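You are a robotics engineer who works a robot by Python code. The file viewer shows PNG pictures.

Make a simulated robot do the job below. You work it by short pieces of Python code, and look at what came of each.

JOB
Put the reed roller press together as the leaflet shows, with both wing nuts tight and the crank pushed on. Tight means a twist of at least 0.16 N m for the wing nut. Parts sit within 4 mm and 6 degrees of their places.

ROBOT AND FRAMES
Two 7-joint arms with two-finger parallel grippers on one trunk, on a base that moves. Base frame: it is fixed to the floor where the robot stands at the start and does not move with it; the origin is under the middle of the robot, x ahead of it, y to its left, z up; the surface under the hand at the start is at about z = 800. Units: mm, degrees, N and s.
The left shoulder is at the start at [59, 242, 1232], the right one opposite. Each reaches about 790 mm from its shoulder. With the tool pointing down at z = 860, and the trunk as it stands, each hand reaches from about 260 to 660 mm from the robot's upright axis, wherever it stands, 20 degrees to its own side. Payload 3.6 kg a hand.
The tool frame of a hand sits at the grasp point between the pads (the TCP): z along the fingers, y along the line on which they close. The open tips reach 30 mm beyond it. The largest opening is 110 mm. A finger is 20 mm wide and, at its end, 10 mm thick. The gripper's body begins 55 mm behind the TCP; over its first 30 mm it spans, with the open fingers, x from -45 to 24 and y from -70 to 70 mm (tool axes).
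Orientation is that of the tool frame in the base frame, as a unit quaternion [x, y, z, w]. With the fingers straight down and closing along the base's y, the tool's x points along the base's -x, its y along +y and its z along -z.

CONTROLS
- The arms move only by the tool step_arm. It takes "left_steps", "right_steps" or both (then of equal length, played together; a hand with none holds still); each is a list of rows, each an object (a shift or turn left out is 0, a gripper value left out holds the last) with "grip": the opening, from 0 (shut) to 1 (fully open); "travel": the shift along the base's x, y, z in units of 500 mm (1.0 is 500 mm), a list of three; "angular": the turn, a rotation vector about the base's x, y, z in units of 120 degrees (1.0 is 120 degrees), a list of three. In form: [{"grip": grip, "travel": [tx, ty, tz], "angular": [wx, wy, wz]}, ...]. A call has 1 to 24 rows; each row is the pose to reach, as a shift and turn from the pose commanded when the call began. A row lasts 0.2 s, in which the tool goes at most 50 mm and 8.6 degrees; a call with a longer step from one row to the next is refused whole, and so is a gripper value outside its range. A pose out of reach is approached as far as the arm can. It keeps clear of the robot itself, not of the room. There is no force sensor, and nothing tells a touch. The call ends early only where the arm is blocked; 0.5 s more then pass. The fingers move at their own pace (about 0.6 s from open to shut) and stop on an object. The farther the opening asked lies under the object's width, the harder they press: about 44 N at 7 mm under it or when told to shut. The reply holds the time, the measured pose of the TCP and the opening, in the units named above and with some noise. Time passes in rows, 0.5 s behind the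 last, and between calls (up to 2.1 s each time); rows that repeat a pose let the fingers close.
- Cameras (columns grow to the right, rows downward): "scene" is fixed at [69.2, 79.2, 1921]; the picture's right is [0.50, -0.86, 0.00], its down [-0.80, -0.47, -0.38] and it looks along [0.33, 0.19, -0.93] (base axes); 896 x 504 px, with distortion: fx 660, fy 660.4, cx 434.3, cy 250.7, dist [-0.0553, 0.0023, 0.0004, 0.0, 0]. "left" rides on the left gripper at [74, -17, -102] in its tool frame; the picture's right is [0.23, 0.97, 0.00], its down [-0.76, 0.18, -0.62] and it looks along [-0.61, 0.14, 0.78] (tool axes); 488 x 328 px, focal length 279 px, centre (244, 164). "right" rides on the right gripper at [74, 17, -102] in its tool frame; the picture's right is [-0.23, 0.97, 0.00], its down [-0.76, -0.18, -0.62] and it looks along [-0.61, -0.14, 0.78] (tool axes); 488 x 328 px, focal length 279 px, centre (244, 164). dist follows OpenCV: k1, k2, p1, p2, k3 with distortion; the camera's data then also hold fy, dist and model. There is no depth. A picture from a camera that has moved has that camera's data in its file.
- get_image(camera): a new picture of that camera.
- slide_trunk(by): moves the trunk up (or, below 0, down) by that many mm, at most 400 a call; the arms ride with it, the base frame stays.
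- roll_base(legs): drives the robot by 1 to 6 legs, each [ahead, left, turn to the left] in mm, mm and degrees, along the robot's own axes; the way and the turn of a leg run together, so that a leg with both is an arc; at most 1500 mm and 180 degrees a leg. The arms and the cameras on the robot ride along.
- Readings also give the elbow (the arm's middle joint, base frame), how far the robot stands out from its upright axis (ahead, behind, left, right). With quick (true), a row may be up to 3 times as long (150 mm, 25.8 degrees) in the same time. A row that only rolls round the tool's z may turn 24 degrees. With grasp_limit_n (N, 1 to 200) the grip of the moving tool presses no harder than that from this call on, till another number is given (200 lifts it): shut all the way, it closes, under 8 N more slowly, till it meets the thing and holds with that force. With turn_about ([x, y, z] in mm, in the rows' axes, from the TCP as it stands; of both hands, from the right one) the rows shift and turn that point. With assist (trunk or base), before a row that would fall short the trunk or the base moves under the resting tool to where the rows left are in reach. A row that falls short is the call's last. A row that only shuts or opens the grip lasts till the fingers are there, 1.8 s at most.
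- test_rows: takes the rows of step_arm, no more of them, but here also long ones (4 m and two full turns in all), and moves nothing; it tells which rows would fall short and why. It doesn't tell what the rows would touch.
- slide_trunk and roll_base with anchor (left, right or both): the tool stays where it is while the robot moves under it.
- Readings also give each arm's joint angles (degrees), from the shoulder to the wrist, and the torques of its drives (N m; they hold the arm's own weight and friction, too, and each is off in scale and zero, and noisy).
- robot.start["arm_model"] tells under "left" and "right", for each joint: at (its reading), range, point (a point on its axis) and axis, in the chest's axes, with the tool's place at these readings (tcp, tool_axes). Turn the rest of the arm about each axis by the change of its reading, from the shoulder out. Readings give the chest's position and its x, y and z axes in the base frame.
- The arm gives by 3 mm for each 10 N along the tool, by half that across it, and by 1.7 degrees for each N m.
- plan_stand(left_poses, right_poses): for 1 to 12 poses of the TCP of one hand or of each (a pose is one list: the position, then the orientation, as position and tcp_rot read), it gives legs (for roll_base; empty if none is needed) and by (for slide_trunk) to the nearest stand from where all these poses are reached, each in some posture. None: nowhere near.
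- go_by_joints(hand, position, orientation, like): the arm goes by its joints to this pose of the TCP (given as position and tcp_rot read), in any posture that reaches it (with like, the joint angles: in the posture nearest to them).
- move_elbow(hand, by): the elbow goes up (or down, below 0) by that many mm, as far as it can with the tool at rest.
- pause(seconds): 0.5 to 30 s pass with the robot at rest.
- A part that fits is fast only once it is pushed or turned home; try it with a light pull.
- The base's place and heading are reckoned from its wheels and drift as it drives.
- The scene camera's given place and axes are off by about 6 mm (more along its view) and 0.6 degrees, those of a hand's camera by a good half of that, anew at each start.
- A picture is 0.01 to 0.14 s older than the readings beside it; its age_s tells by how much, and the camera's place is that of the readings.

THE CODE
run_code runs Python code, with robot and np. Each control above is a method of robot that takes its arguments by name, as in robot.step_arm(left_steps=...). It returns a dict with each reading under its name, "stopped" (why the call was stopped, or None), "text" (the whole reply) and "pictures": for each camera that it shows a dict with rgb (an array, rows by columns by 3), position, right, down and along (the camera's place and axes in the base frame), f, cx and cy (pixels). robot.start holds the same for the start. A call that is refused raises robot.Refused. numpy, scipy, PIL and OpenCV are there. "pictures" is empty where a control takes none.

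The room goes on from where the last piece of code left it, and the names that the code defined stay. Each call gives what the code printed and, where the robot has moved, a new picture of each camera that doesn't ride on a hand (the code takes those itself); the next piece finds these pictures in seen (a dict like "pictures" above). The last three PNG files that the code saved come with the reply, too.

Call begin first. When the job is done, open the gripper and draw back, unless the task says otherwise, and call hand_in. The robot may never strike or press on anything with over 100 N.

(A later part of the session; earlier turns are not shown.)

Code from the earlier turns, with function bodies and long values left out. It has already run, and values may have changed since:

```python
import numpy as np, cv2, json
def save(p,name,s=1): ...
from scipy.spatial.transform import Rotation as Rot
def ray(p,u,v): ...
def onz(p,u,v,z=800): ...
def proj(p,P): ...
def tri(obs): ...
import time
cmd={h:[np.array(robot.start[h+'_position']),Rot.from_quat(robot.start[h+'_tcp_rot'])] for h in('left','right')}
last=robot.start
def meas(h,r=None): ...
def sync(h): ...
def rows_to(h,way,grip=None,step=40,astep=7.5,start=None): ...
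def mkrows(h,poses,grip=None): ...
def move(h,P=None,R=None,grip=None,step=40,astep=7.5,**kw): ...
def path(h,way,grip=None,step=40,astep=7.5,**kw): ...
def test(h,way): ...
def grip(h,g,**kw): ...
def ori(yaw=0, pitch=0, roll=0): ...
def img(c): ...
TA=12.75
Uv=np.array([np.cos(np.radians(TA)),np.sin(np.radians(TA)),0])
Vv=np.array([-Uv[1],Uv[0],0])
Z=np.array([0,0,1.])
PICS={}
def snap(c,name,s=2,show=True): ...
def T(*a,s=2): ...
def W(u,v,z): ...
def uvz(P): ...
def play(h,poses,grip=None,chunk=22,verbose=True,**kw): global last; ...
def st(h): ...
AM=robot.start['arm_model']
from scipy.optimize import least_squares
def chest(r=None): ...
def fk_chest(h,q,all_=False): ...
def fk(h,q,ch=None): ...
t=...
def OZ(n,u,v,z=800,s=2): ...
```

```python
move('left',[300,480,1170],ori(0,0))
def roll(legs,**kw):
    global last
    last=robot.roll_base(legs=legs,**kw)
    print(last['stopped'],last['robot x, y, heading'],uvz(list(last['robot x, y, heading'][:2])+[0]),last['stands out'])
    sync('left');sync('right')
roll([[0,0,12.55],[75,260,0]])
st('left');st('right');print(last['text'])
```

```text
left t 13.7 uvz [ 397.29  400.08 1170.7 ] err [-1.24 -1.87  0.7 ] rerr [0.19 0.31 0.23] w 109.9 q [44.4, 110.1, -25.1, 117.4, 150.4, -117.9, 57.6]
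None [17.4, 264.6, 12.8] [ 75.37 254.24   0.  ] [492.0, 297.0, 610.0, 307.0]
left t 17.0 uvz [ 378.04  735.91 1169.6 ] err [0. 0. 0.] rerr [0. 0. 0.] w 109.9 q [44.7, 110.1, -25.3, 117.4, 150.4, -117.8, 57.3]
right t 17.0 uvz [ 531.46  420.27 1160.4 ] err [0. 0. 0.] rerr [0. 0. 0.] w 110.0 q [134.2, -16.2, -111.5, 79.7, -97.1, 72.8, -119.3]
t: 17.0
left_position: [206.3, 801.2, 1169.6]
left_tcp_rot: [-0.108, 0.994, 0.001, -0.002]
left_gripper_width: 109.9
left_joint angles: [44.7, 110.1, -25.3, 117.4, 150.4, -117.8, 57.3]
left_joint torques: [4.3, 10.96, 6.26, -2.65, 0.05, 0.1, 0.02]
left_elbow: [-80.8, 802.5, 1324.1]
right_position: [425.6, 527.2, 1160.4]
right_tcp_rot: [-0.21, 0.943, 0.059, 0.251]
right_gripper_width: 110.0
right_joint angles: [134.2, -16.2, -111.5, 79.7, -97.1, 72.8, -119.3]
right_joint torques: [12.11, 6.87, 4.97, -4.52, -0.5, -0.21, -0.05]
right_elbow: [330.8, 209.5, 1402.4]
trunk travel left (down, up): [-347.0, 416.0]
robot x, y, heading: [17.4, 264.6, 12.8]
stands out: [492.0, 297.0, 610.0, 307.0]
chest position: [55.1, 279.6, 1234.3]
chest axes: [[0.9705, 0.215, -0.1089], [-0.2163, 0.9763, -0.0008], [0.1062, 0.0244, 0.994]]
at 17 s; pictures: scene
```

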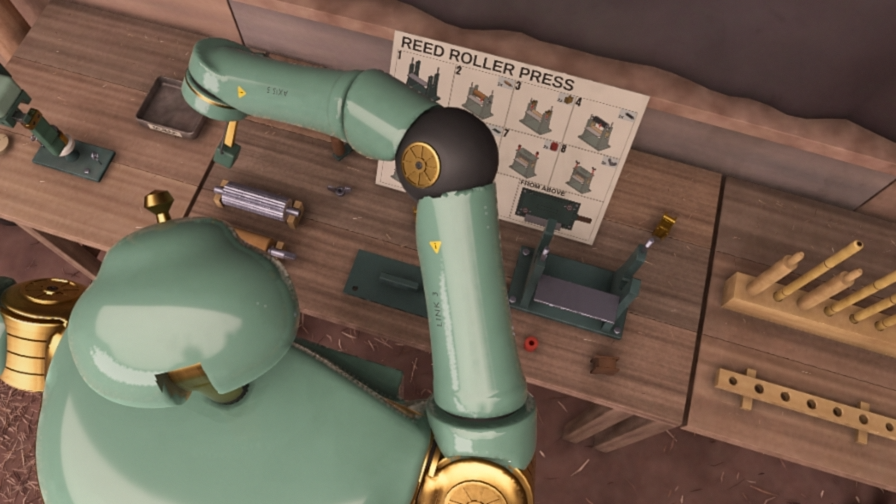

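```python
def rect(p,O,ex,ey,w,h,s):
    xs,ys=np.meshgrid(np.arange(int(w*s))/s,np.arange(int(h*s))/s)
    P=O+xs.reshape(-1,1)*ex+ys.reshape(-1,1)*ey
    uv=proj(p,P).astype(np.float32).reshape(xs.shape+(2,))
    return cv2.remap(p['rgb'],uv[...,0],uv[...,1],cv2.INTER_CUBIC)
ls=(Uv*141+Z*260);ls/=np.linalg.norm(ls)
LO=W(619,330,802)+ls*300
def leaf(n,x0,y0,w,h,s=5):
    save(rect(PICS[n],LO-Vv*x0-ls*y0,-Vv,-ls,w,h,s),n+'_r.png')
test('right',[(W(600,220,1120),ori(TA,45)),(W(672,220,1051),None),(W(631,220,976),None),(W(588,220,900),None)])
path('right',[(W(600,220,1120),ori(TA,45)),(W(672,220,1051),None)]);snap('right','r5',show=False);leaf('r5',0,20,230,130)
move('right',W(631,220,976));snap('right','r6',show=False);leaf('r6',0,100,230,130)
move('right',W(588,220,900));snap('right','r7',show=False);leaf('r7',0,180,260,130)
```

```text
every row is in reach
right t 19.4 uvz [ 670.06  217.69 1052.1 ] err [-1.94 -2.31  1.1 ] rerr [-0.14  0.09 -0.39] w 110.0 q [122.4, 4.7, -133.0, 93.6, -133.8, 58.5, -88.9]
right t 20.3 uvz [632.6  219.29 976.  ] err [ 1.6  -0.71  0.  ] rerr [-0.04  0.07 -0.34] w 110.0 q [115.3, 2.3, -136.8, 99.2, -148.9, 63.2, -74.7]
right t 21.4 uvz [590.06 219.8  903.  ] err [ 2.06 -0.2   3.  ] rerr [-0.14  0.09 -0.39] w 110.0 q [106.2, -1.4, -141.2, 100.7, -161.6, 69.7, -64.6]
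at 21 s; pictures: scene, r5_r.png, r6_r.png, r7_r.png
```

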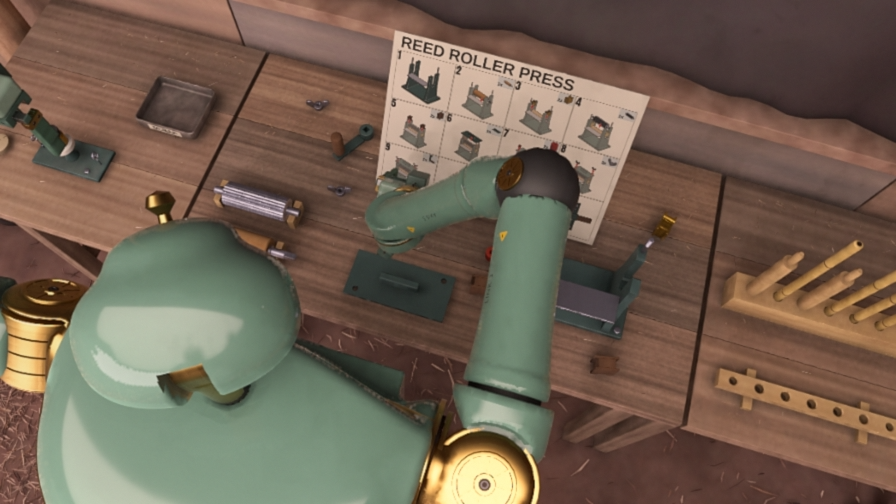

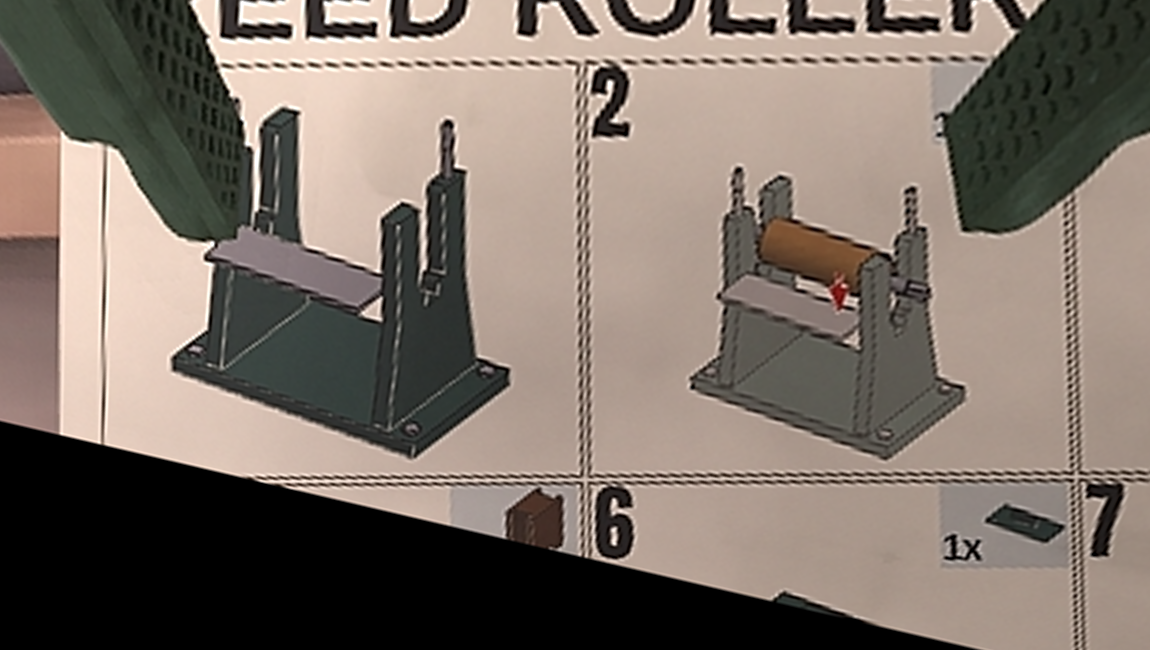

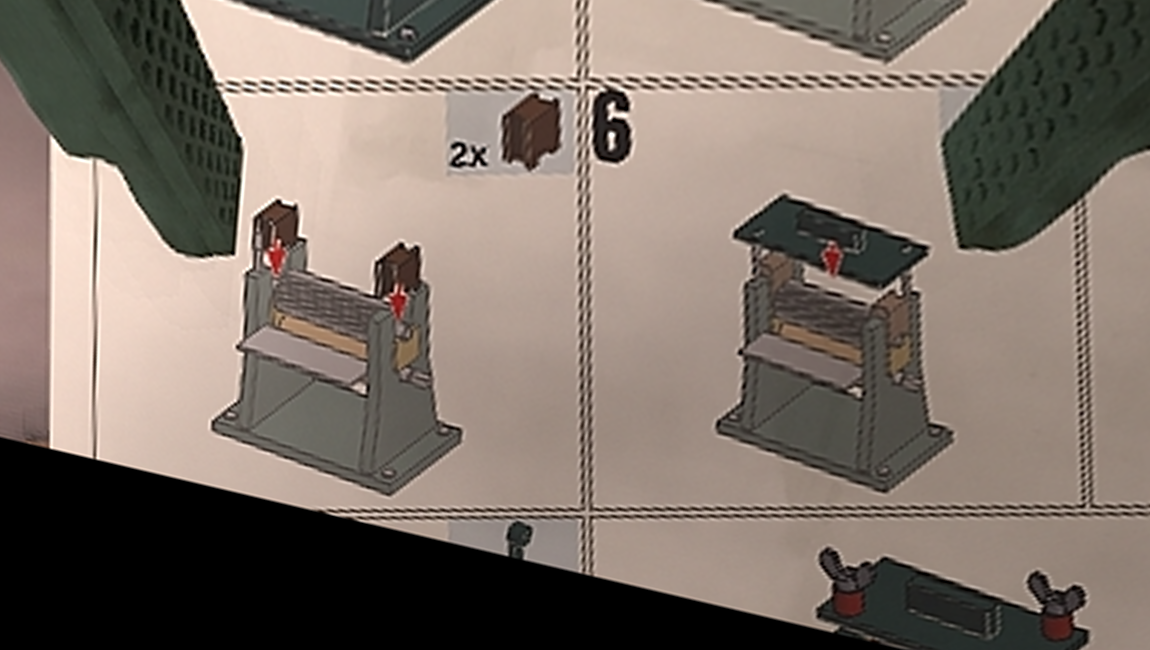

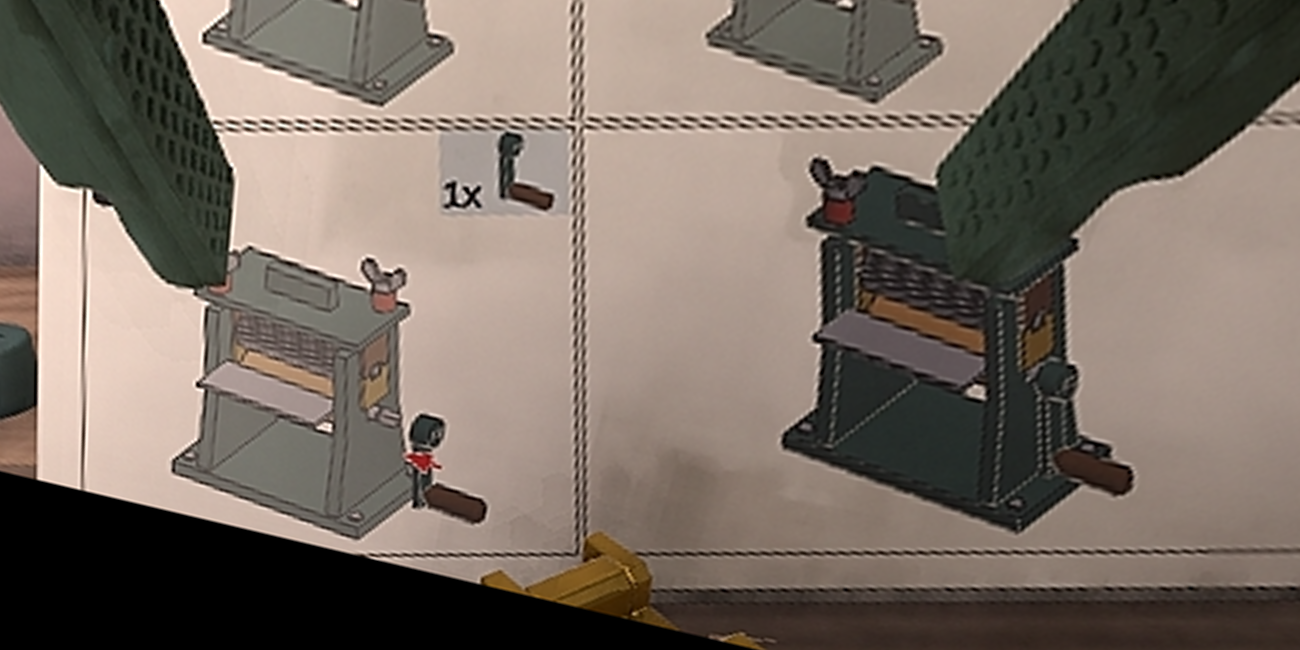

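```python
print(uvz(fk('right',last['right_joint angles'])[2]))
path('right',[(W(640,220,1020),None),(W(680,180,1080),None),(W(685,50,1075),ori(TA,35))]);snap('right','r8',show=False);leaf('r8',190,20,230,130)
print(uvz(fk('right',last['right_joint angles'])[2]))
move('right',W(690,50,1070),ori(TA,20));snap('right','r9',show=False);leaf('r9',190,100,230,190)
```

```text
[[ 133.55   85.53 1232.02]
 [ 133.25   17.53 1232.03]
 [ 225.41   19.44 1248.14]
 [ 444.02   42.06 1263.48]
 [ 467.18  102.31 1191.55]
 [ 454.95  222.05 1037.  ]
 [ 493.83  221.72  998.21]]
right t 24.8 uvz [ 681.75   50.48 1076.3 ] err [-3.25  0.48  1.3 ] rerr [ 0.01 -0.16  0.15] w 110.0 q [120.8, 34.9, -126.4, 96.9, -122.6, 58.0, -124.7]
[[ 132.08   84.43 1236.48]
 [ 131.78   16.43 1236.48]
 [ 201.26  -37.4  1268.59]
 [ 382.82 -143.92 1333.62]
 [ 459.73  -91.84 1306.91]
 [ 572.52   49.5  1231.6 ]
 [ 604.09   49.58 1186.66]]
right t 25.7 uvz [ 689.     49.87 1069.6 ] err [-1.   -0.13 -0.4 ] rerr [-0.21  0.21 -0.2 ] w 110.0 q [118.5, 29.0, -124.5, 81.5, -100.4, 67.7, -149.3]
at 26 s; pictures: scene, r8_r.png, r9_r.png
```

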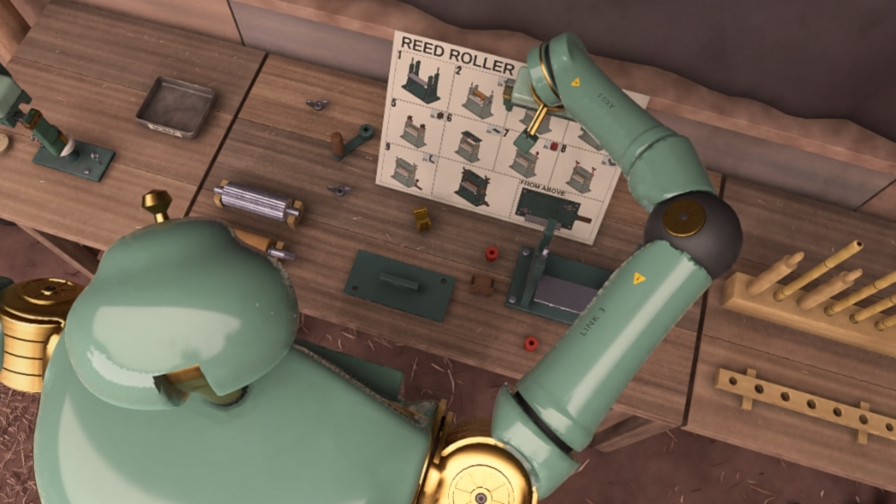

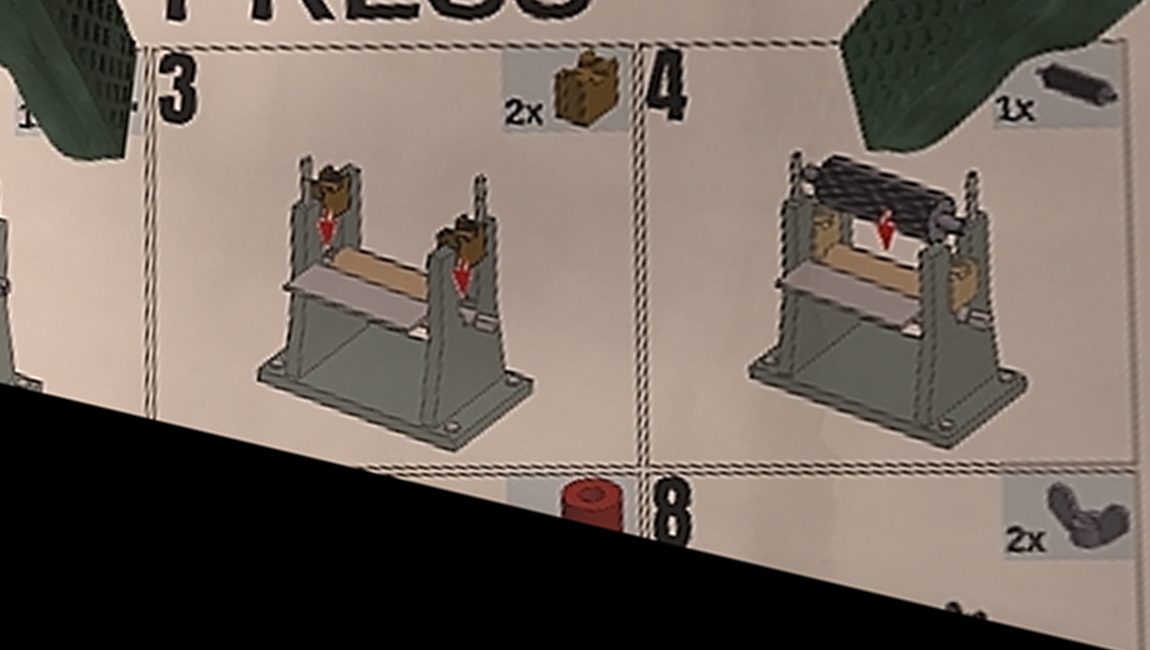

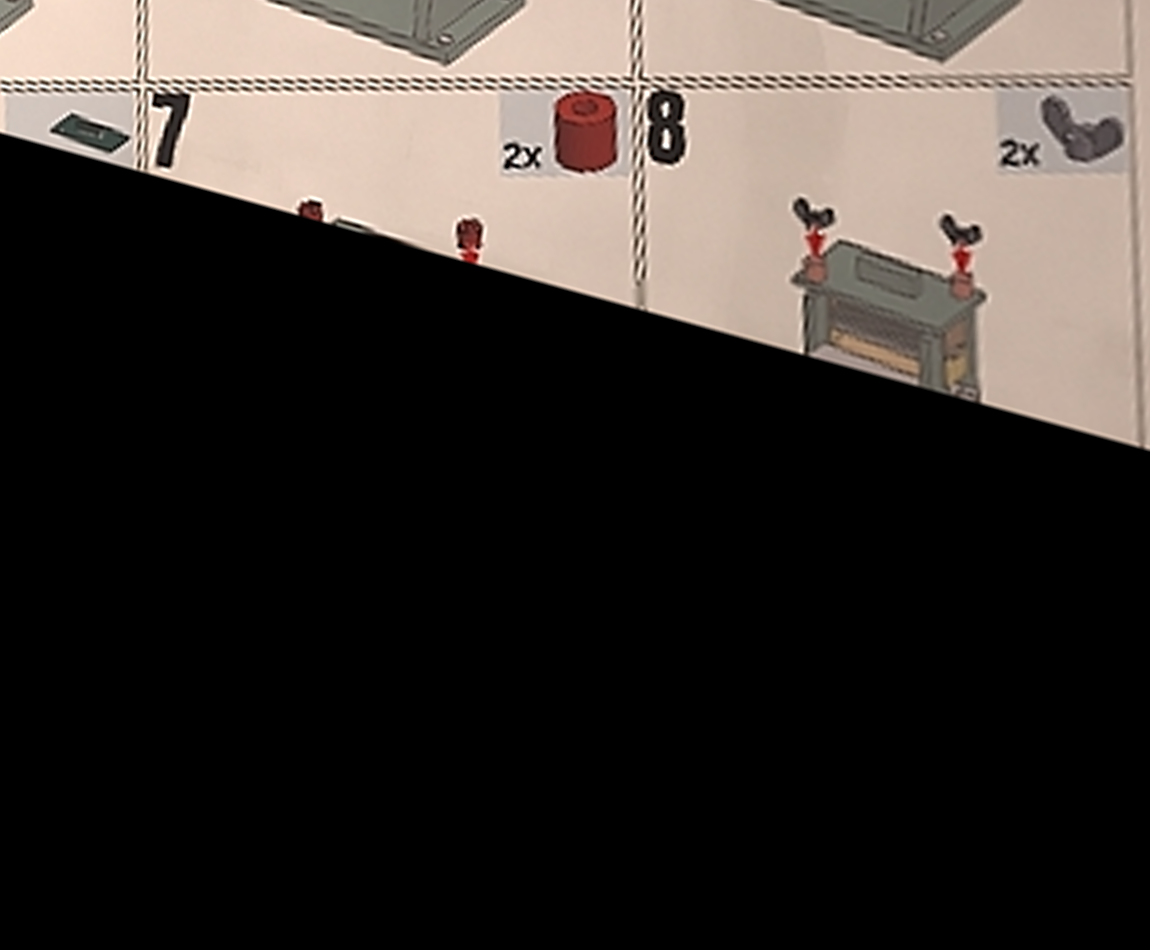

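```python
path('right',[(W(620,80,1100),ori(TA,10)),(W(540,214,1080),ori(TA,0)),(W(540,214,880),None)]);snap('right','p1')
move('right',W(530,214,880),ori(TA-50,0));snap('right','p2')
path('right',[(W(500,170,900),ori(TA-50,0)),(W(490,150,880),ori(TA-70,0))]);snap('right','p3')
print(uvz(fk('right',last['right_joint angles'])[2]))
```

```text
right t 28.5 uvz [542.84 214.59 882.3 ] err [2.84 0.59 2.3 ] rerr [-0.13 -0.1  -0.01] w 110.0 q [99.2, 8.1, -126.1, 85.1, -100.4, 64.3, -123.8]
right t 30.2 uvz [529.05 214.33 880.7 ] err [-0.95  0.33  0.7 ] rerr [-0.39  0.24 -0.2 ] w 110.0 q [97.6, 9.7, -123.5, 87.8, -104.9, 67.1, -71.8]
right t 31.7 uvz [488.89 151.95 882.1 ] err [-1.11  1.95  2.1 ] rerr [0.08 0.09 0.02] w 110.0 q [99.4, 22.2, -125.5, 104.2, -113.7, 65.8, -45.4]
[[ 133.45   84.12 1235.07]
 [ 133.15   16.12 1235.08]
 [ 219.5   -19.59 1240.01]
 [ 431.02  -81.08 1235.34]
 [ 469.45  -10.7  1181.39]
 [ 490.45  150.51 1072.1 ]
 [ 490.26  150.46 1017.18]]
at 32 s; pictures: scene, p1.png, p2.png, p3.png
```

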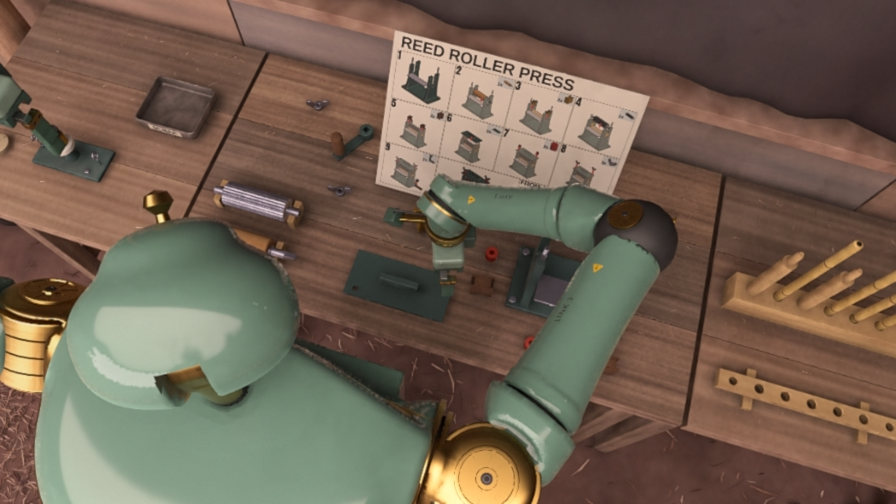

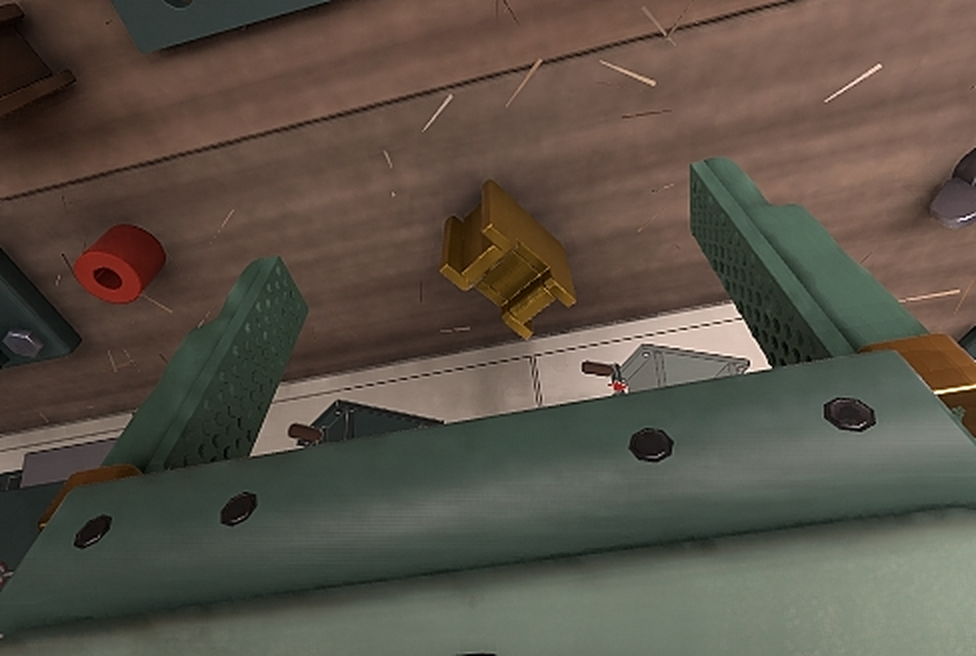

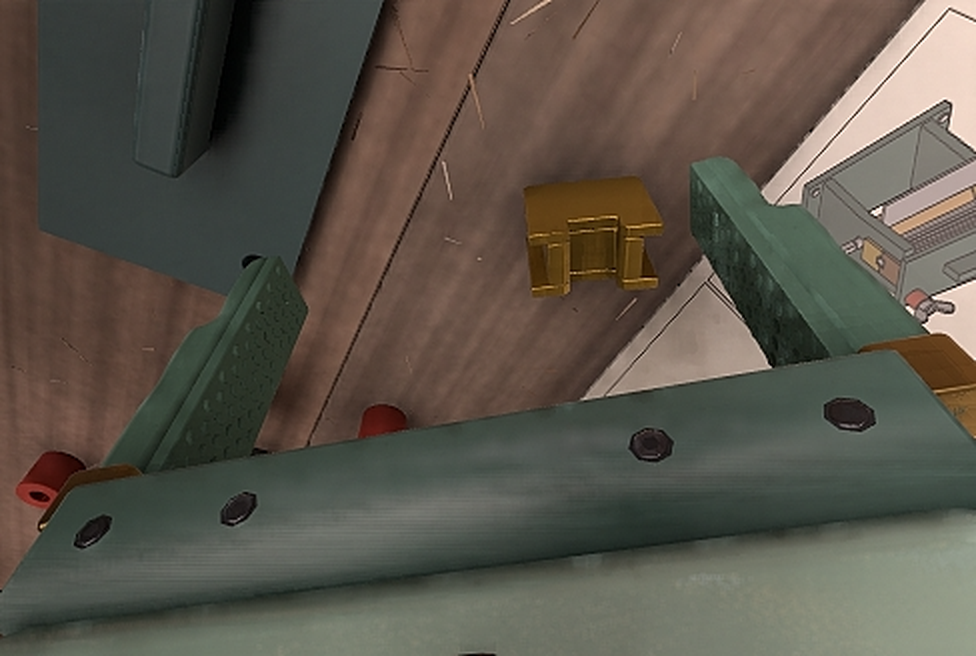

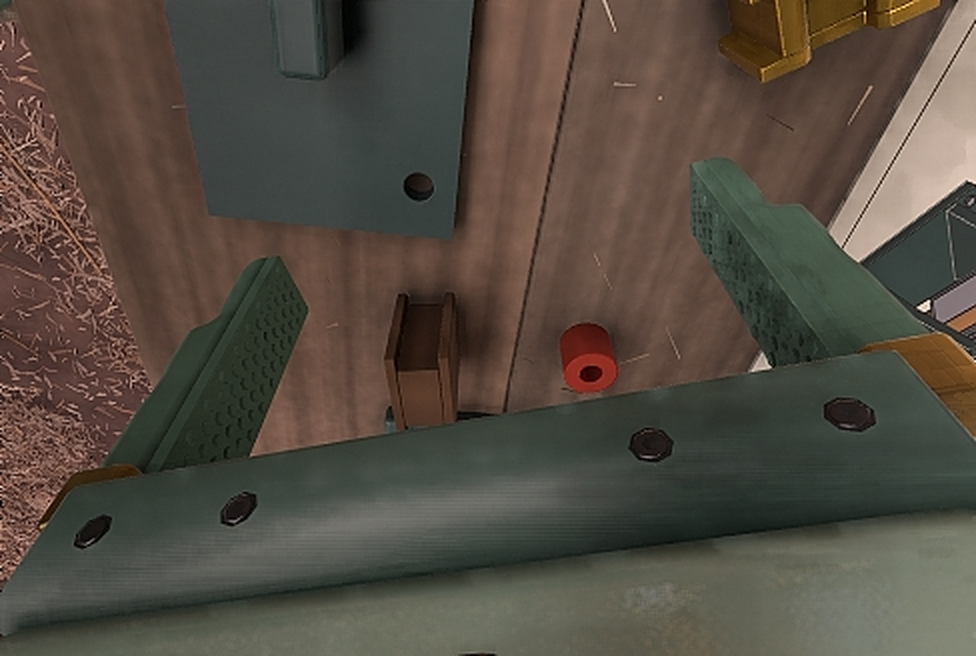

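```python
path('right',[(W(470,200,960),ori(TA-20,0))]);snap('right','p4',show=False)
path('right',[(W(500,300,960),ori(TA+25,5))]);snap('right','p5',show=False)
path('right',[(W(480,340,900),ori(TA+40,10,15))]);snap('right','p6')
path('right',[(W(560,330,960),ori(TA+35,20,10))]);snap('right','p7')
path('right',[(W(450,200,1000),ori(TA-40,-10))]);snap('right','p8',show=False)
path('right',[(W(470,130,1080),ori(TA-75,0))]);snap('right','p9')
```

```text
right t 33.6 uvz [469.61 200.4  961.8 ] err [-0.39  0.4   1.8 ] rerr [-0.06 -0.22 -0.2 ] w 110.0 q [111.2, 15.7, -122.9, 110.1, -103.9, 68.6, -90.2]
right t 35.4 uvz [498.11 300.07 960.1 ] err [-1.89  0.07  0.1 ] rerr [-0.05  0.25  0.21] w 110.0 q [109.3, -0.7, -120.6, 93.3, -100.0, 66.9, -134.3]
right t 36.4 uvz [478.82 338.98 899.  ] err [-1.18 -1.02 -1.  ] rerr [-0.17  0.26  0.08] w 110.0 q [95.5, 2.0, -118.3, 89.4, -100.1, 51.5, -147.2]
right t 37.6 uvz [558.09 328.63 960.8 ] err [-1.91 -1.37  0.8 ] rerr [-0.27  0.03 -0.19] w 110.0 q [103.0, 4.6, -116.9, 87.7, -105.0, 50.9, -141.0]
right t 40.3 uvz [ 449.85  199.64 1000.4 ] err [-0.15 -0.36  0.4 ] rerr [-0.35  0.21 -0.01] w 110.0 q [110.2, 23.0, -115.6, 112.4, -95.6, 72.6, -79.1]
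right t 41.8 uvz [ 469.53  130.29 1080.9 ] err [-0.47  0.29  0.9 ] rerr [-0.08 -0.08  0.24] w 110.0 q [124.3, 32.7, -116.3, 118.5, -97.3, 83.8, -52.1]
at 42 s; pictures: scene, p6.png, p7.png, p9.png
```

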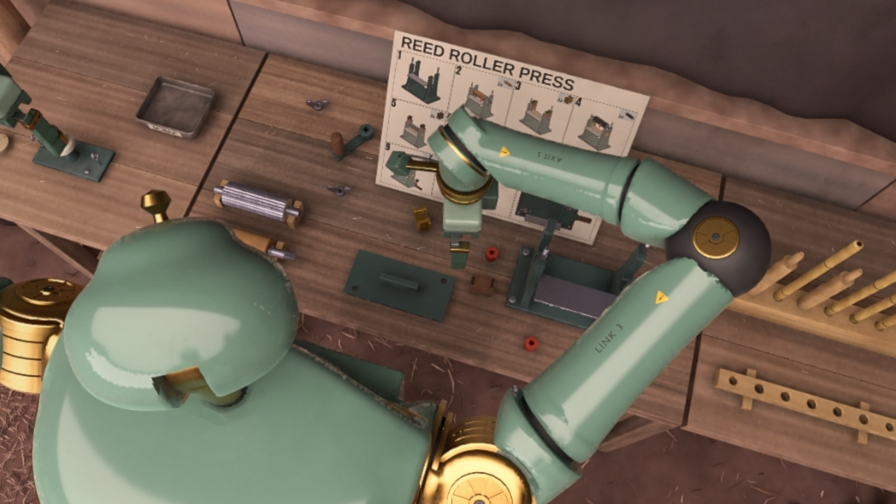

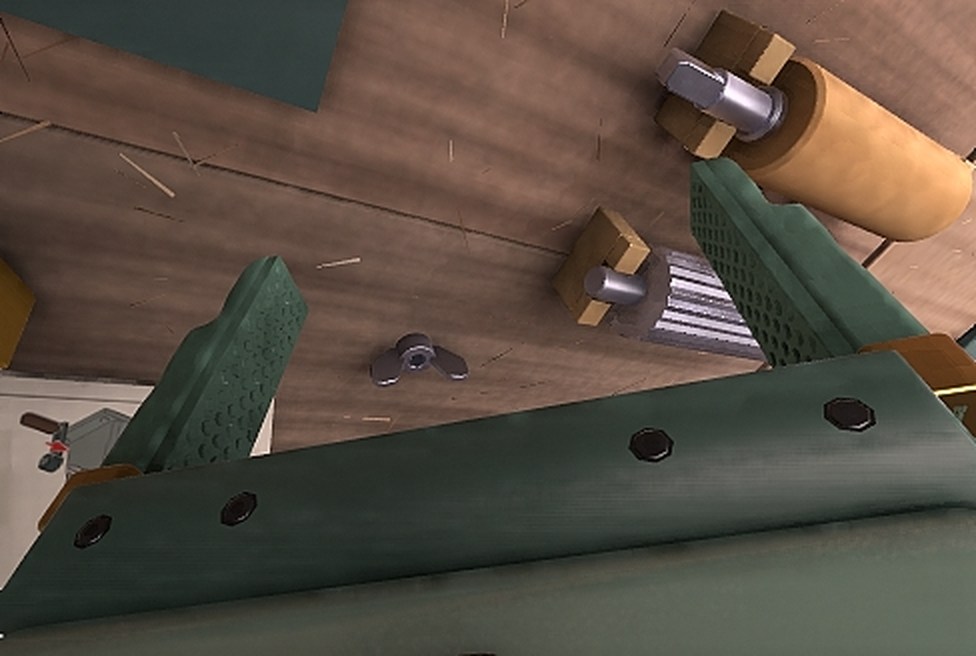

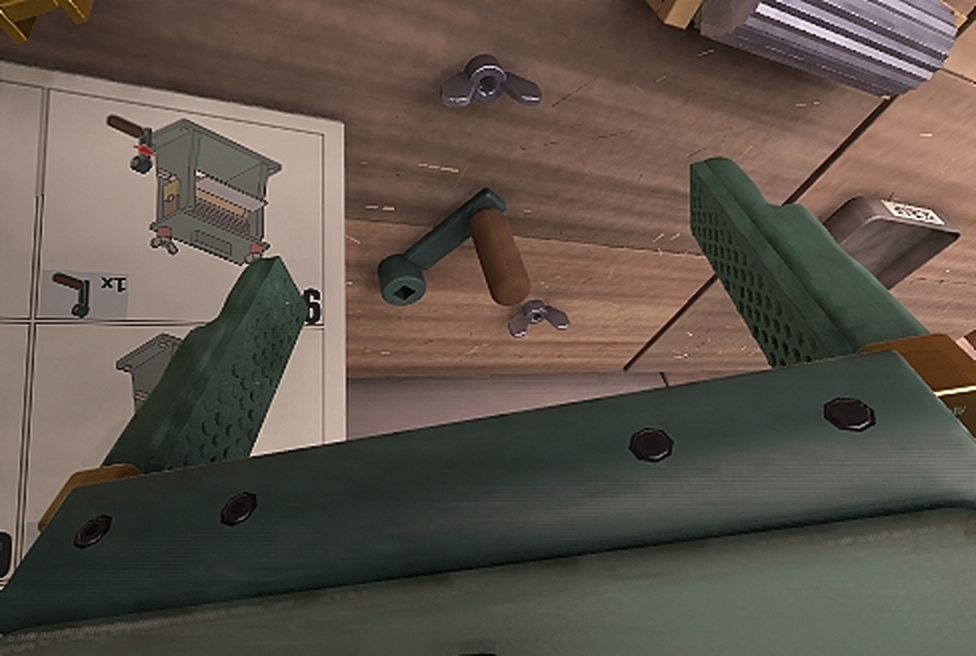

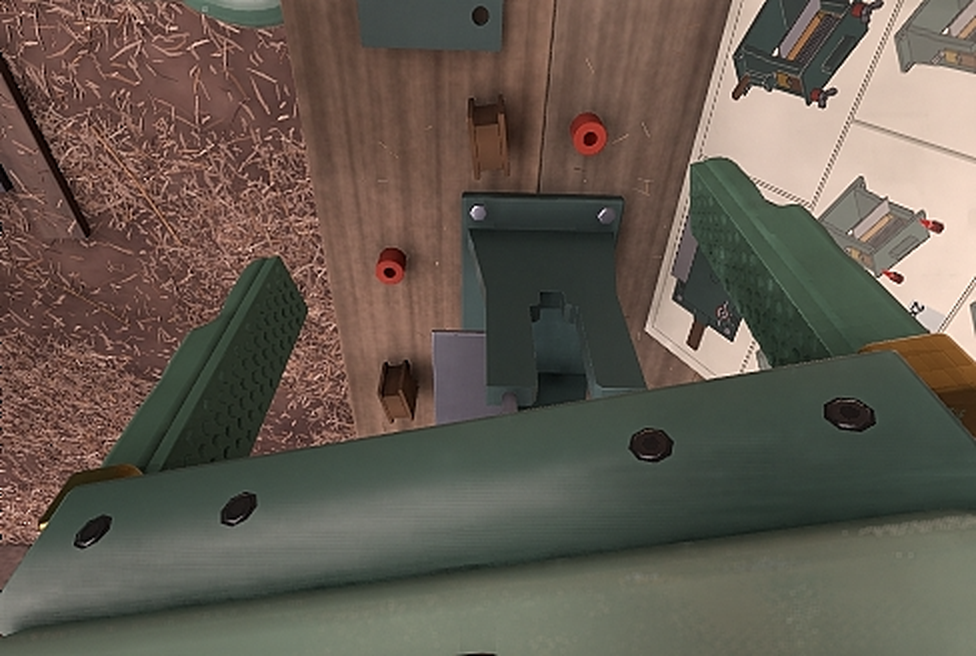

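```python
def camR(p): return np.stack([p['right'],p['down'],p['along']],1)
ps=[img('right') for i in range(8)]
P=np.array([p['position'] for p in ps]);print(P.mean(0),P.std(0), PICS['p9']['position'])
Rs=Rot.from_matrix([camR(p) for p in ps]);print(np.degrees((Rs*Rs.mean().inv()).as_rotvec()).std(0))
rr=[robot.pause(seconds=0.5) for i in range(5)]
for r in rr: print(r['t'],r['right_position'],r['right_tcp_rot'],r['right_joint angles'],r['right_joint torques'],r['right_gripper_width'])
print(cmd['right'][0])
```

```text
[ 409.2  304.8 1182.9] [0. 0. 0.] [ 409.2  304.8 1182.9]
[0. 0. 0.]
42.3 [429.0, 231.2, 1081.2] [0.516, 0.857, 0.0, -0.001] [124.3, 32.7, -116.3, 118.5, -97.3, 83.8, -52.0] [12.12, -0.14, 6.6, -2.09, -0.1, -0.12, -0.08] 110.0
42.8 [429.0, 231.2, 1081.2] [0.516, 0.857, 0.0, -0.001] [124.3, 32.7, -116.3, 118.5, -97.3, 83.8, -52.0] [12.31, -0.73, 6.71, -2.18, -0.08, -0.06, 0.0] 110.0
43.3 [429.0, 231.2, 1081.2] [0.516, 0.857, 0.0, -0.001] [124.3, 32.7, -116.3, 118.5, -97.3, 83.8, -52.0] [13.19, -0.61, 6.96, -1.71, -0.09, -0.13, -0.04] 110.0
43.8 [429.0, 231.2, 1081.2] [0.516, 0.857, 0.0, -0.001] [124.3, 32.7, -116.3, 118.5, -97.3, 83.8, -52.0] [13.25, -0.63, 6.99, -1.78, -0.1, -0.1, -0.02] 110.0
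44.3 [429.0, 231.2, 1081.2] [0.516, 0.857, 0.0, -0.001] [124.3, 32.7, -116.3, 118.5, -97.3, 83.8, -52.0] [12.86, -0.3, 6.58, -1.88, -0.1, -0.07, -0.05] 110.0
[ 429.72  230.52 1080.  ]
at 44 s; pictures: scene
```

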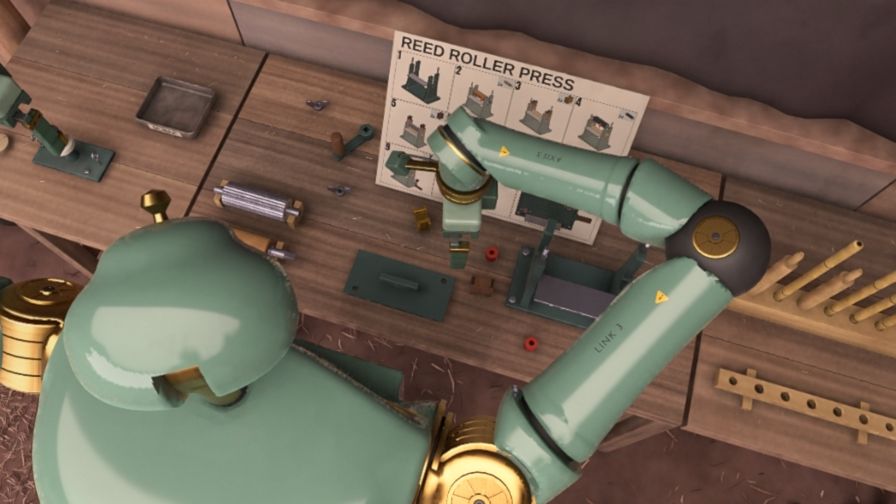

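```python
def gmask(h):
    m=np.full((328,488),255,np.uint8)
    if h=='right': poly=[(0,500),(40,495),(100,440),(175,320),(250,245),(285,245),(320,300),(270,440),(755,355),(680,240),(680,150),(740,145),(820,200),(930,325),(976,330),(976,656),(0,656)]
    else: poly=[(0,255),(100,170),(200,125),(255,135),(255,225),(160,360),(720,450),(655,300),(695,230),(735,235),(830,330),(930,475),(976,490),(976,656),(0,656)]
    cv2.fillPoly(m,[(np.array(poly)/2).astype(np.int32)],0);return m
GM={h:gmask(h) for h in('left','right')}
def rectm(p,O,ex,ey,w,h,s,mask=None):
    xs,ys=np.meshgrid(np.arange(int(w*s))/s,np.arange(int(h*s))/s)
    P=O+xs.reshape(-1,1)*ex+ys.reshape(-1,1)*ey
    front=((P-p['position'])@p['along']>20).reshape(xs.shape)
    uv=proj(p,P).astype(np.float32).reshape(xs.shape+(2,))
    g=cv2.cvtColor(p['rgb'],cv2.COLOR_RGB2GRAY)
    im=cv2.remap(g,uv[...,0],uv[...,1],cv2.INTER_CUBIC).astype(np.float32)
    m=cv2.remap(GM[p['hand']] if mask is None else mask,uv[...,0],uv[...,1],cv2.INTER_NEAREST)*front
    im=cv2.GaussianBlur(im,(0,0),s*0.6)-cv2.GaussianBlur(im,(0,0),s*4)
    return im,m.astype(np.uint8)
PL={'table':(W(345,700,800),-Vv,Uv,1000,480),'leaf':(LO,-Vv,-ls,424,300)}
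def matches(names,pics,planes=('table','leaf'),s=1.5,hw=12,sr=10,thr=0.8,pairs=None,nmax=120):
    out=[]
    for pl in planes:
        O,ex,ey,w,h=PL[pl];RR={n:rectm(pics[n],O,ex,ey,w,h,s) for n in names}
        H=int(hw*s);S=int(sr*s)
        ME={n:cv2.erode(RR[n][1],np.ones((2*H+5,2*H+5),np.uint8),borderValue=0) for n in names}
        for i,a in enumerate(names):
            for b in names[i+1:]:
                if pairs is not None and not pairs(a,b): continue
                mm=ME[a]&ME[b]
                if (mm>0).sum()<200: continue
                c=cv2.goodFeaturesToTrack(RR[a][0],nmax,0.02,int(8*s),mask=mm,blockSize=7)
                if c is None: continue
                for x,y in c[:,0].astype(int):
                    if min(x,y)<H+S or y+H+S>=mm.shape[0] or x+H+S>=mm.shape[1]: continue
                    t=RR[a][0][y-H:y+H+1,x-H:x+H+1];sw=RR[b][0][y-H-S:y+H+S+1,x-H-S:x+H+S+1]
                    cc=cv2.matchTemplate(sw,t,cv2.TM_CCOEFF_NORMED);_,mx,_,(px,py)=cv2.minMaxLoc(cc)
                    if mx<thr or min(px,py)<2 or max(px,py)>2*S-2: continue
                    hxx=cc[py,px-1]+cc[py,px+1]-2*mx;hyy=cc[py-1,px]+cc[py+1,px]-2*mx;hxy=(cc[py+1,px+1]+cc[py-1,px-1]-cc[py+1,px-1]-cc[py-1,px+1])/4
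                    Hh=np.array([[hxx,hxy],[hxy,hyy]]);ev=np.linalg.eigvalsh(-Hh)
                    if ev[0]<0.012: continue
                    d=-np.linalg.solve(Hh,[(cc[py,px+1]-cc[py,px-1])/2,(cc[py+1,px]-cc[py-1,px])/2])
                    A=O+ex*x/s+ey*y/s;B=O+ex*(x+px-S+d[0])/s+ey*(y+py-S+d[1])/s
                    out.append((pl,a,b,proj(pics[a],A)[0],proj(pics[b],B)[0]))
    return out
NR=['r5','r6','r7','r8','r9']+['p%d'%i for i in range(1,10)]
t0=time.time();MT=matches(NR,PICS);print(len(MT),sum(m[0]=='table' for m in MT),time.time()-t0)
def corr(p,d,e=None):
    q=dict(p);C=camR(p);pos=p['position']+C@d[:3];C=C@Rot.from_rotvec(np.radians(d[3:6])).as_matrix()
    if e is not None: pos=pos+e[:3];C=Rot.from_rotvec(np.radians(e[3:])).as_matrix()@C
    q['position']=pos;q['right'],q['down'],q['along']=C.T
    return q
def BA(MT,names,pics,sp=0.3,sa=0.08,x0=None,fit_f=False):
    idx={n:i for i,n in enumerate(names)};ia=np.array([idx[m[1]] for m in MT]);ib=np.array([idx[m[2]] for m in MT])
    ua=np.array([m[3] for m in MT]);ub=np.array([m[4] for m in MT]);isl=np.array([m[0]=='leaf' for m in MT])
    nl=np.cross(-Vv,-ls);N=len(names)
    def f(x):
        cams=[corr(pics[n],x[0:6] if pics[n]['hand']=='right' else x[6:12],x[20+6*i:26+6*i]) for i,n in enumerate(names)]
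        Pp=np.array([c['position'] for c in cams]);Cc=np.array([camR(c) for c in cams])
        n1=nl+Vv*x[13]/100+ls*x[14]/100;n0=Z+Uv*x[16]/100+Vv*x[17]/100
        n=np.where(isl[:,None],n1,n0);O=np.where(isl[:,None],W(690,120,932)+nl*x[15],W(500,200,800+x[12]))
        ff=279+x[18];c0=np.array([244,164])-0.5*0
        d=np.einsum('nij,nj->ni',Cc[ia],np.c_[(ua-c0)/ff,np.ones(len(ua))]);X=Pp[ia]+d*(((O-Pp[ia])*n).sum(1)/(d*n).sum(1))[:,None]
        Y=np.einsum('nji,nj->ni',Cc[ib],X-Pp[ib]);r=(Y[:,:2]/Y[:,2:]*ff+c0-ub)
        rn=np.linalg.norm(r,axis=1);f.rn=rn;w=np.sqrt(np.log1p((rn/0.5)**2))/np.maximum(rn,1e-9)
        e=x[20:].reshape(N,6)/np.array([sp]*3+[sa]*3)
        return np.r_[(r*w[:,None]).ravel()*0.7,e.ravel(),x[:12]/np.array([4,4,4,.5,.5,.5]*2),x[16:18]/0.1,x[18]/(3 if fit_f else 0.01),x[19]]
    s=least_squares(f,np.zeros(20+6*N) if x0 is None else x0,max_nfev=40)
    f(s.x);x=s.x;cov=np.linalg.pinv(s.jac.T@s.jac);sd=np.sqrt(np.diag(cov))
    print('R mount',x[:6],'+-',sd[:6]);print('L mount',x[6:12],'+-',sd[6:12]);print('planes',x[12:19],'median res',np.median(f.rn),'inl',(f.rn<1).mean());print('pose dev rms',x[20:].reshape(N,6).std(0))
    return x
xb=BA(MT,NR,PICS)
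```

```text
539 385 13.054059743881226
R mount [ 1.62  1.48 -3.96 -0.07 -0.05  0.54] +- [0.34 0.54 0.33 0.08 0.07 0.06]
L mount [-0.  0. -0.  0.  0. -0.] +- [4.  4.  4.  0.5 0.5 0.5]
planes [ 1.17 -0.41 -2.64 -0.82 -0.   -0.02  0.  ] median res 0.20626079732304956 inl 0.8460111317254174
pose dev rms [0.22 0.19 0.24 0.04 0.07 0.04]
at 44 s; pictures: none, as the robot has not moved
```

```python
move('right',W(450,20,1150),ori(TA-30,0))
path('left',[(W(430,560,1100),ori(TA,0)),(W(430,560,950),None)]);snap('left','q1')
move('left',W(440,520,930),ori(TA-90,0));snap('left','q2')
move('left',W(520,420,950),ori(TA-50,0));snap('left','q3',show=False)
move('left',W(540,300,930),ori(TA-20,10));snap('left','q4',show=False)
move('left',W(580,290,1020),ori(TA-10,35));snap('left','q5',show=False)
move('left',W(640,440,930),ori(TA,15));snap('left','q6')
```

```text
right t 46.1 uvz [ 450.85   20.09 1150.5 ] err [0.85 0.09 0.5 ] rerr [ 0.17 -0.19 -0.11] w 110.0 q [142.6, 52.7, -123.7, 124.1, -94.0, 96.2, -118.3]
left t 49.1 uvz [430.28 561.28 951.3 ] err [0.28 1.28 1.3 ] rerr [ 0.1  -0.13 -0.12] w 109.9 q [-48.6, 124.1, 25.8, 128.2, 101.1, -61.0, 79.8]
left t 51.9 uvz [441.42 519.9  930.5 ] err [ 1.42 -0.1   0.5 ] rerr [ 0.23 -0.11  0.07] w 109.9 q [-59.7, 132.3, 33.8, 124.9, 97.6, -58.8, -2.0]
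STOPPED None [('left hand out of reach, approached as far as the arm can', 'row 6 (row 6: joint 1, 2 at its end (1 is at the shoulder); short by 21.0 mm and 6.0 degrees)')]
left t 54.0 uvz [508.87 437.79 946.7 ] err [-11.13  17.79  -3.3 ] rerr [-0.2   0.12 -6.03] w 109.9 q [-65.8, 146.8, 47.7, 110.3, 112.3, -64.6, 31.7]
Traceback (most recent call last):
  File "code18", line 5, in <module>
    move('left',W(520,420,950),ori(TA-50,0));snap('left','q3',show=False)
    ~~~~^^^^^^^^^^^^^^^^^^^^^^^^^^^^^^^^^^^^
  File "code3", line 48, in move
    return play(h,rows_to(h,[(P,R)],step=step,astep=astep),grip,**kw)
  File "code7", line 12, in play
    print('STOPPED',last['stopped'],[(k,last[k]) for k in bad]); st(h); sync(h); raise RuntimeError('stopped')
                                                                                 ^^^^^^^^^^^^^^^^^^^^^^^^^^^^^
RuntimeError: stopped
at 54 s; pictures: scene, q1.png, q2.png
```

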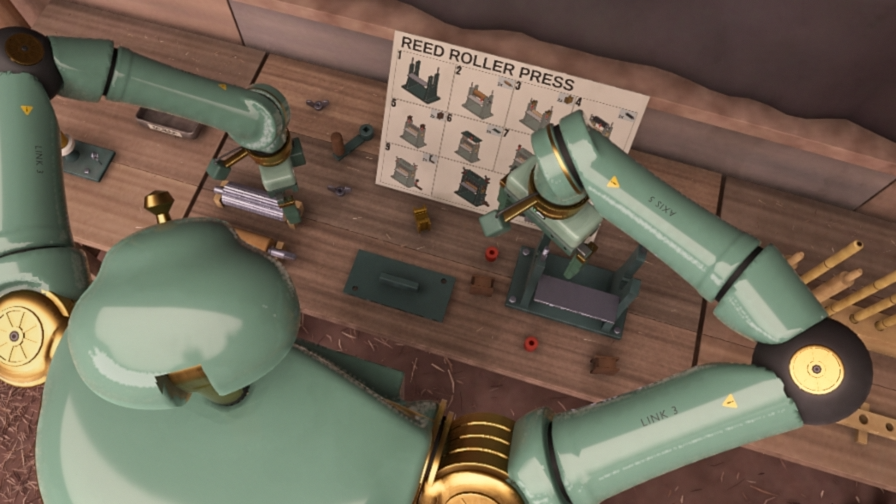

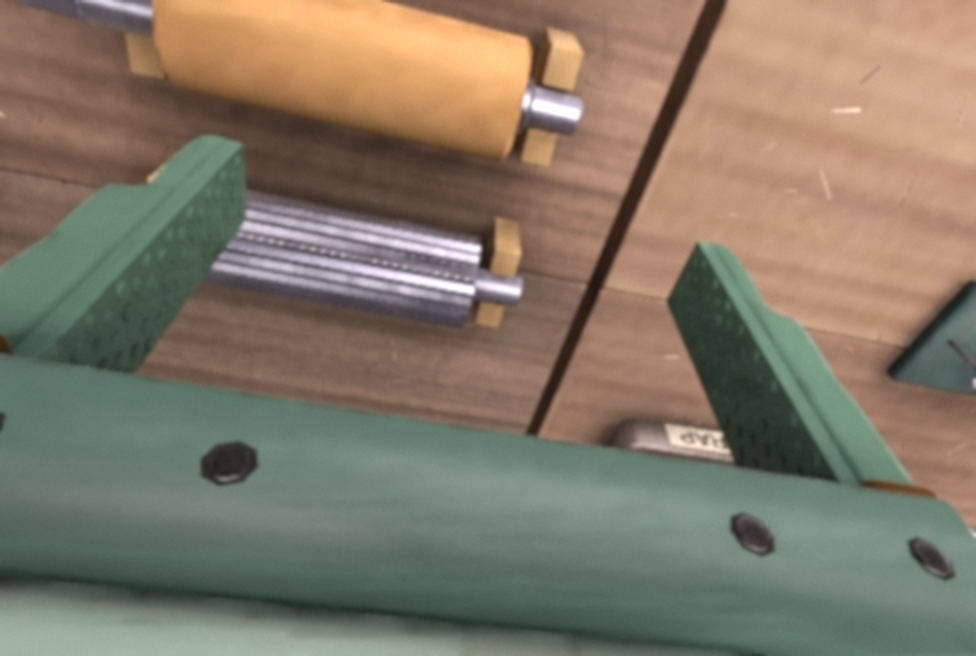

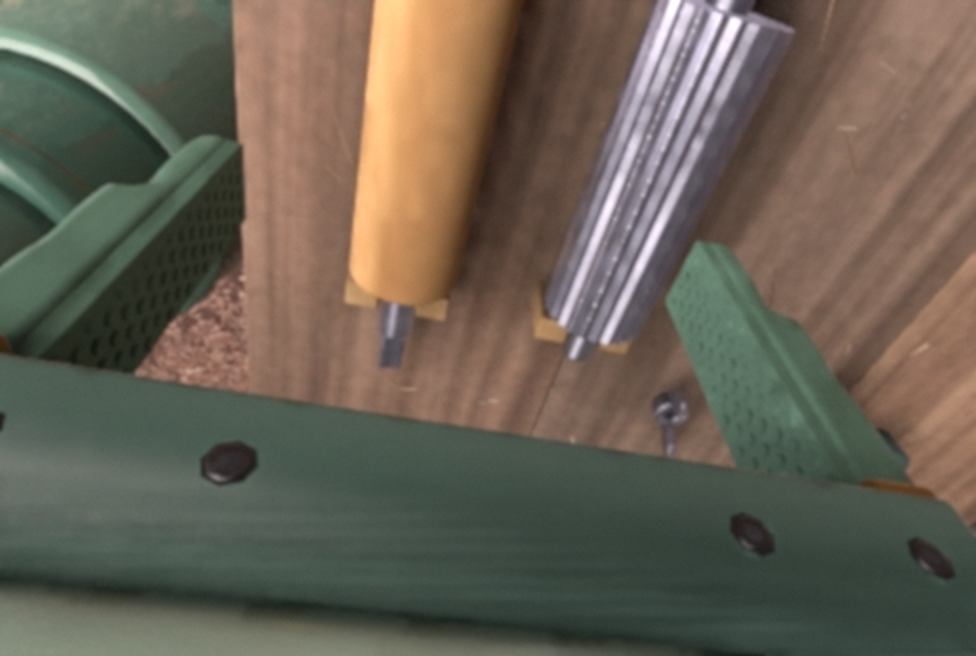

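```python
def gbj(h,P,R,like=None):
    global last
    kw={} if like is None else {'like':list(map(float,like))}
    last=robot.go_by_joints(hand=h,position=[float(x) for x in P],orientation=R.as_quat().tolist(),**kw)
    cmd[h]=[np.array(P,float),R];print(last['stopped']);st(h)
move('left',W(480,560,1150),ori(TA-20,0))
gbj('left',W(480,540,1150),ori(TA-20,0),like=[125,30,-120,110,90,-80,60])
print(uvz(fk('left',last['left_joint angles'])[2]))
```

```text
left t 55.7 uvz [ 478.89  559.51 1152.5 ] err [-1.11 -0.49  2.5 ] rerr [-0.02 -0.47 -0.32] w 109.9 q [-24.8, 126.4, 36.3, 117.0, 144.4, -90.9, 51.2]
None
left t 60.1 uvz [ 480.25  541.97 1150.5 ] err [0.25 1.97 0.5 ] rerr [0.   0.   0.03] w 109.9 q [113.8, 62.1, -91.4, 117.3, 146.4, -122.5, 78.9]
[[ 133.52  431.65 1237.57]
 [ 133.83  499.64 1237.57]
 [ 175.95  582.14 1250.93]
 [ 298.78  761.03 1289.53]
 [ 372.05  701.58 1310.67]
 [ 479.03  540.36 1340.84]
 [ 479.13  540.28 1285.9 ]]
at 60 s; pictures: scene
```

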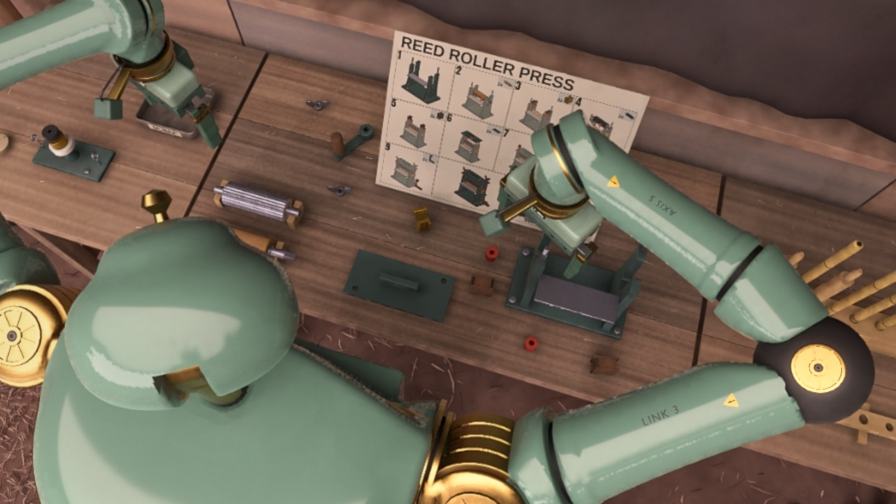

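```python
def ok(h,way):
    p,r=cmd[h];poses=[]
    for P,R in way:
        p=np.array(p if P is None else P,float); r=r if R is None else R; poses.append((p,r))
    t=robot.test_rows(**{h+'_steps':mkrows(h,poses)})
    if 'every row is in reach' not in t['text']: print(t['text']); return False
    return True
def go(h,way,grip=None,**kw):
    if not isinstance(way,list): way=[way]
    if not ok(h,way): raise RuntimeError('not reachable')
    return path(h,way,grip,**kw)
go('left',[(W(520,440,1000),ori(TA-50,0)),(W(520,420,950),None)]);snap('left','q3',show=False)
go('left',(W(540,300,930),ori(TA-20,10)));snap('left','q4',show=False)
go('left',(W(580,290,1020),ori(TA-10,35)));snap('left','q5',show=False)
go('left',[(W(580,440,1000),ori(TA,15)),(W(640,440,930),None)]);snap('left','q6')
go('left',(W(540,300,920),ori(TA-80,0)));snap('left','q7')
go('left',(W(520,280,980),ori(TA+20,-10)));snap('left','q8',show=False)
```

```text
left t 61.9 uvz [519.76 421.59 950.6 ] err [-0.24  1.59  0.6 ] rerr [ 0.04 -0.16 -0.05] w 109.9 q [81.3, 39.9, -89.2, 107.1, 108.5, -102.7, 49.9]
left t 63.3 uvz [539.34 300.58 929.1 ] err [-0.66  0.58 -0.9 ] rerr [-0.05  0.13  0.33] w 109.9 q [79.7, 21.8, -92.0, 98.8, 93.7, -94.9, 88.4]
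left t 64.6 uvz [ 579.75  292.05 1021.5 ] err [-0.25  2.05  1.5 ] rerr [-0.24 -0.12 -0.17] w 109.9 q [85.8, 23.7, -90.2, 110.5, 75.2, -98.3, 109.8]
left t 66.5 uvz [640.77 442.09 928.6 ] err [ 0.77  2.09 -1.4 ] rerr [ 0.01  0.43 -0.13] w 109.9 q [78.6, 34.6, -86.6, 86.5, 89.8, -88.0, 80.8]
left t 69.0 uvz [539.9  300.35 920.  ] err [-0.1   0.35  0.  ] rerr [ 0.17  0.16 -0.  ] w 109.9 q [78.4, 17.3, -89.8, 88.6, 105.2, -102.3, 24.2]
left t 72.2 uvz [518.75 281.66 978.8 ] err [-1.25  1.66 -1.2 ] rerr [ 0.21 -0.16  0.25] w 109.9 q [95.2, 15.6, -101.8, 88.9, 127.1, -92.7, 119.4]
at 72 s; pictures: scene, q6.png, q7.png
```

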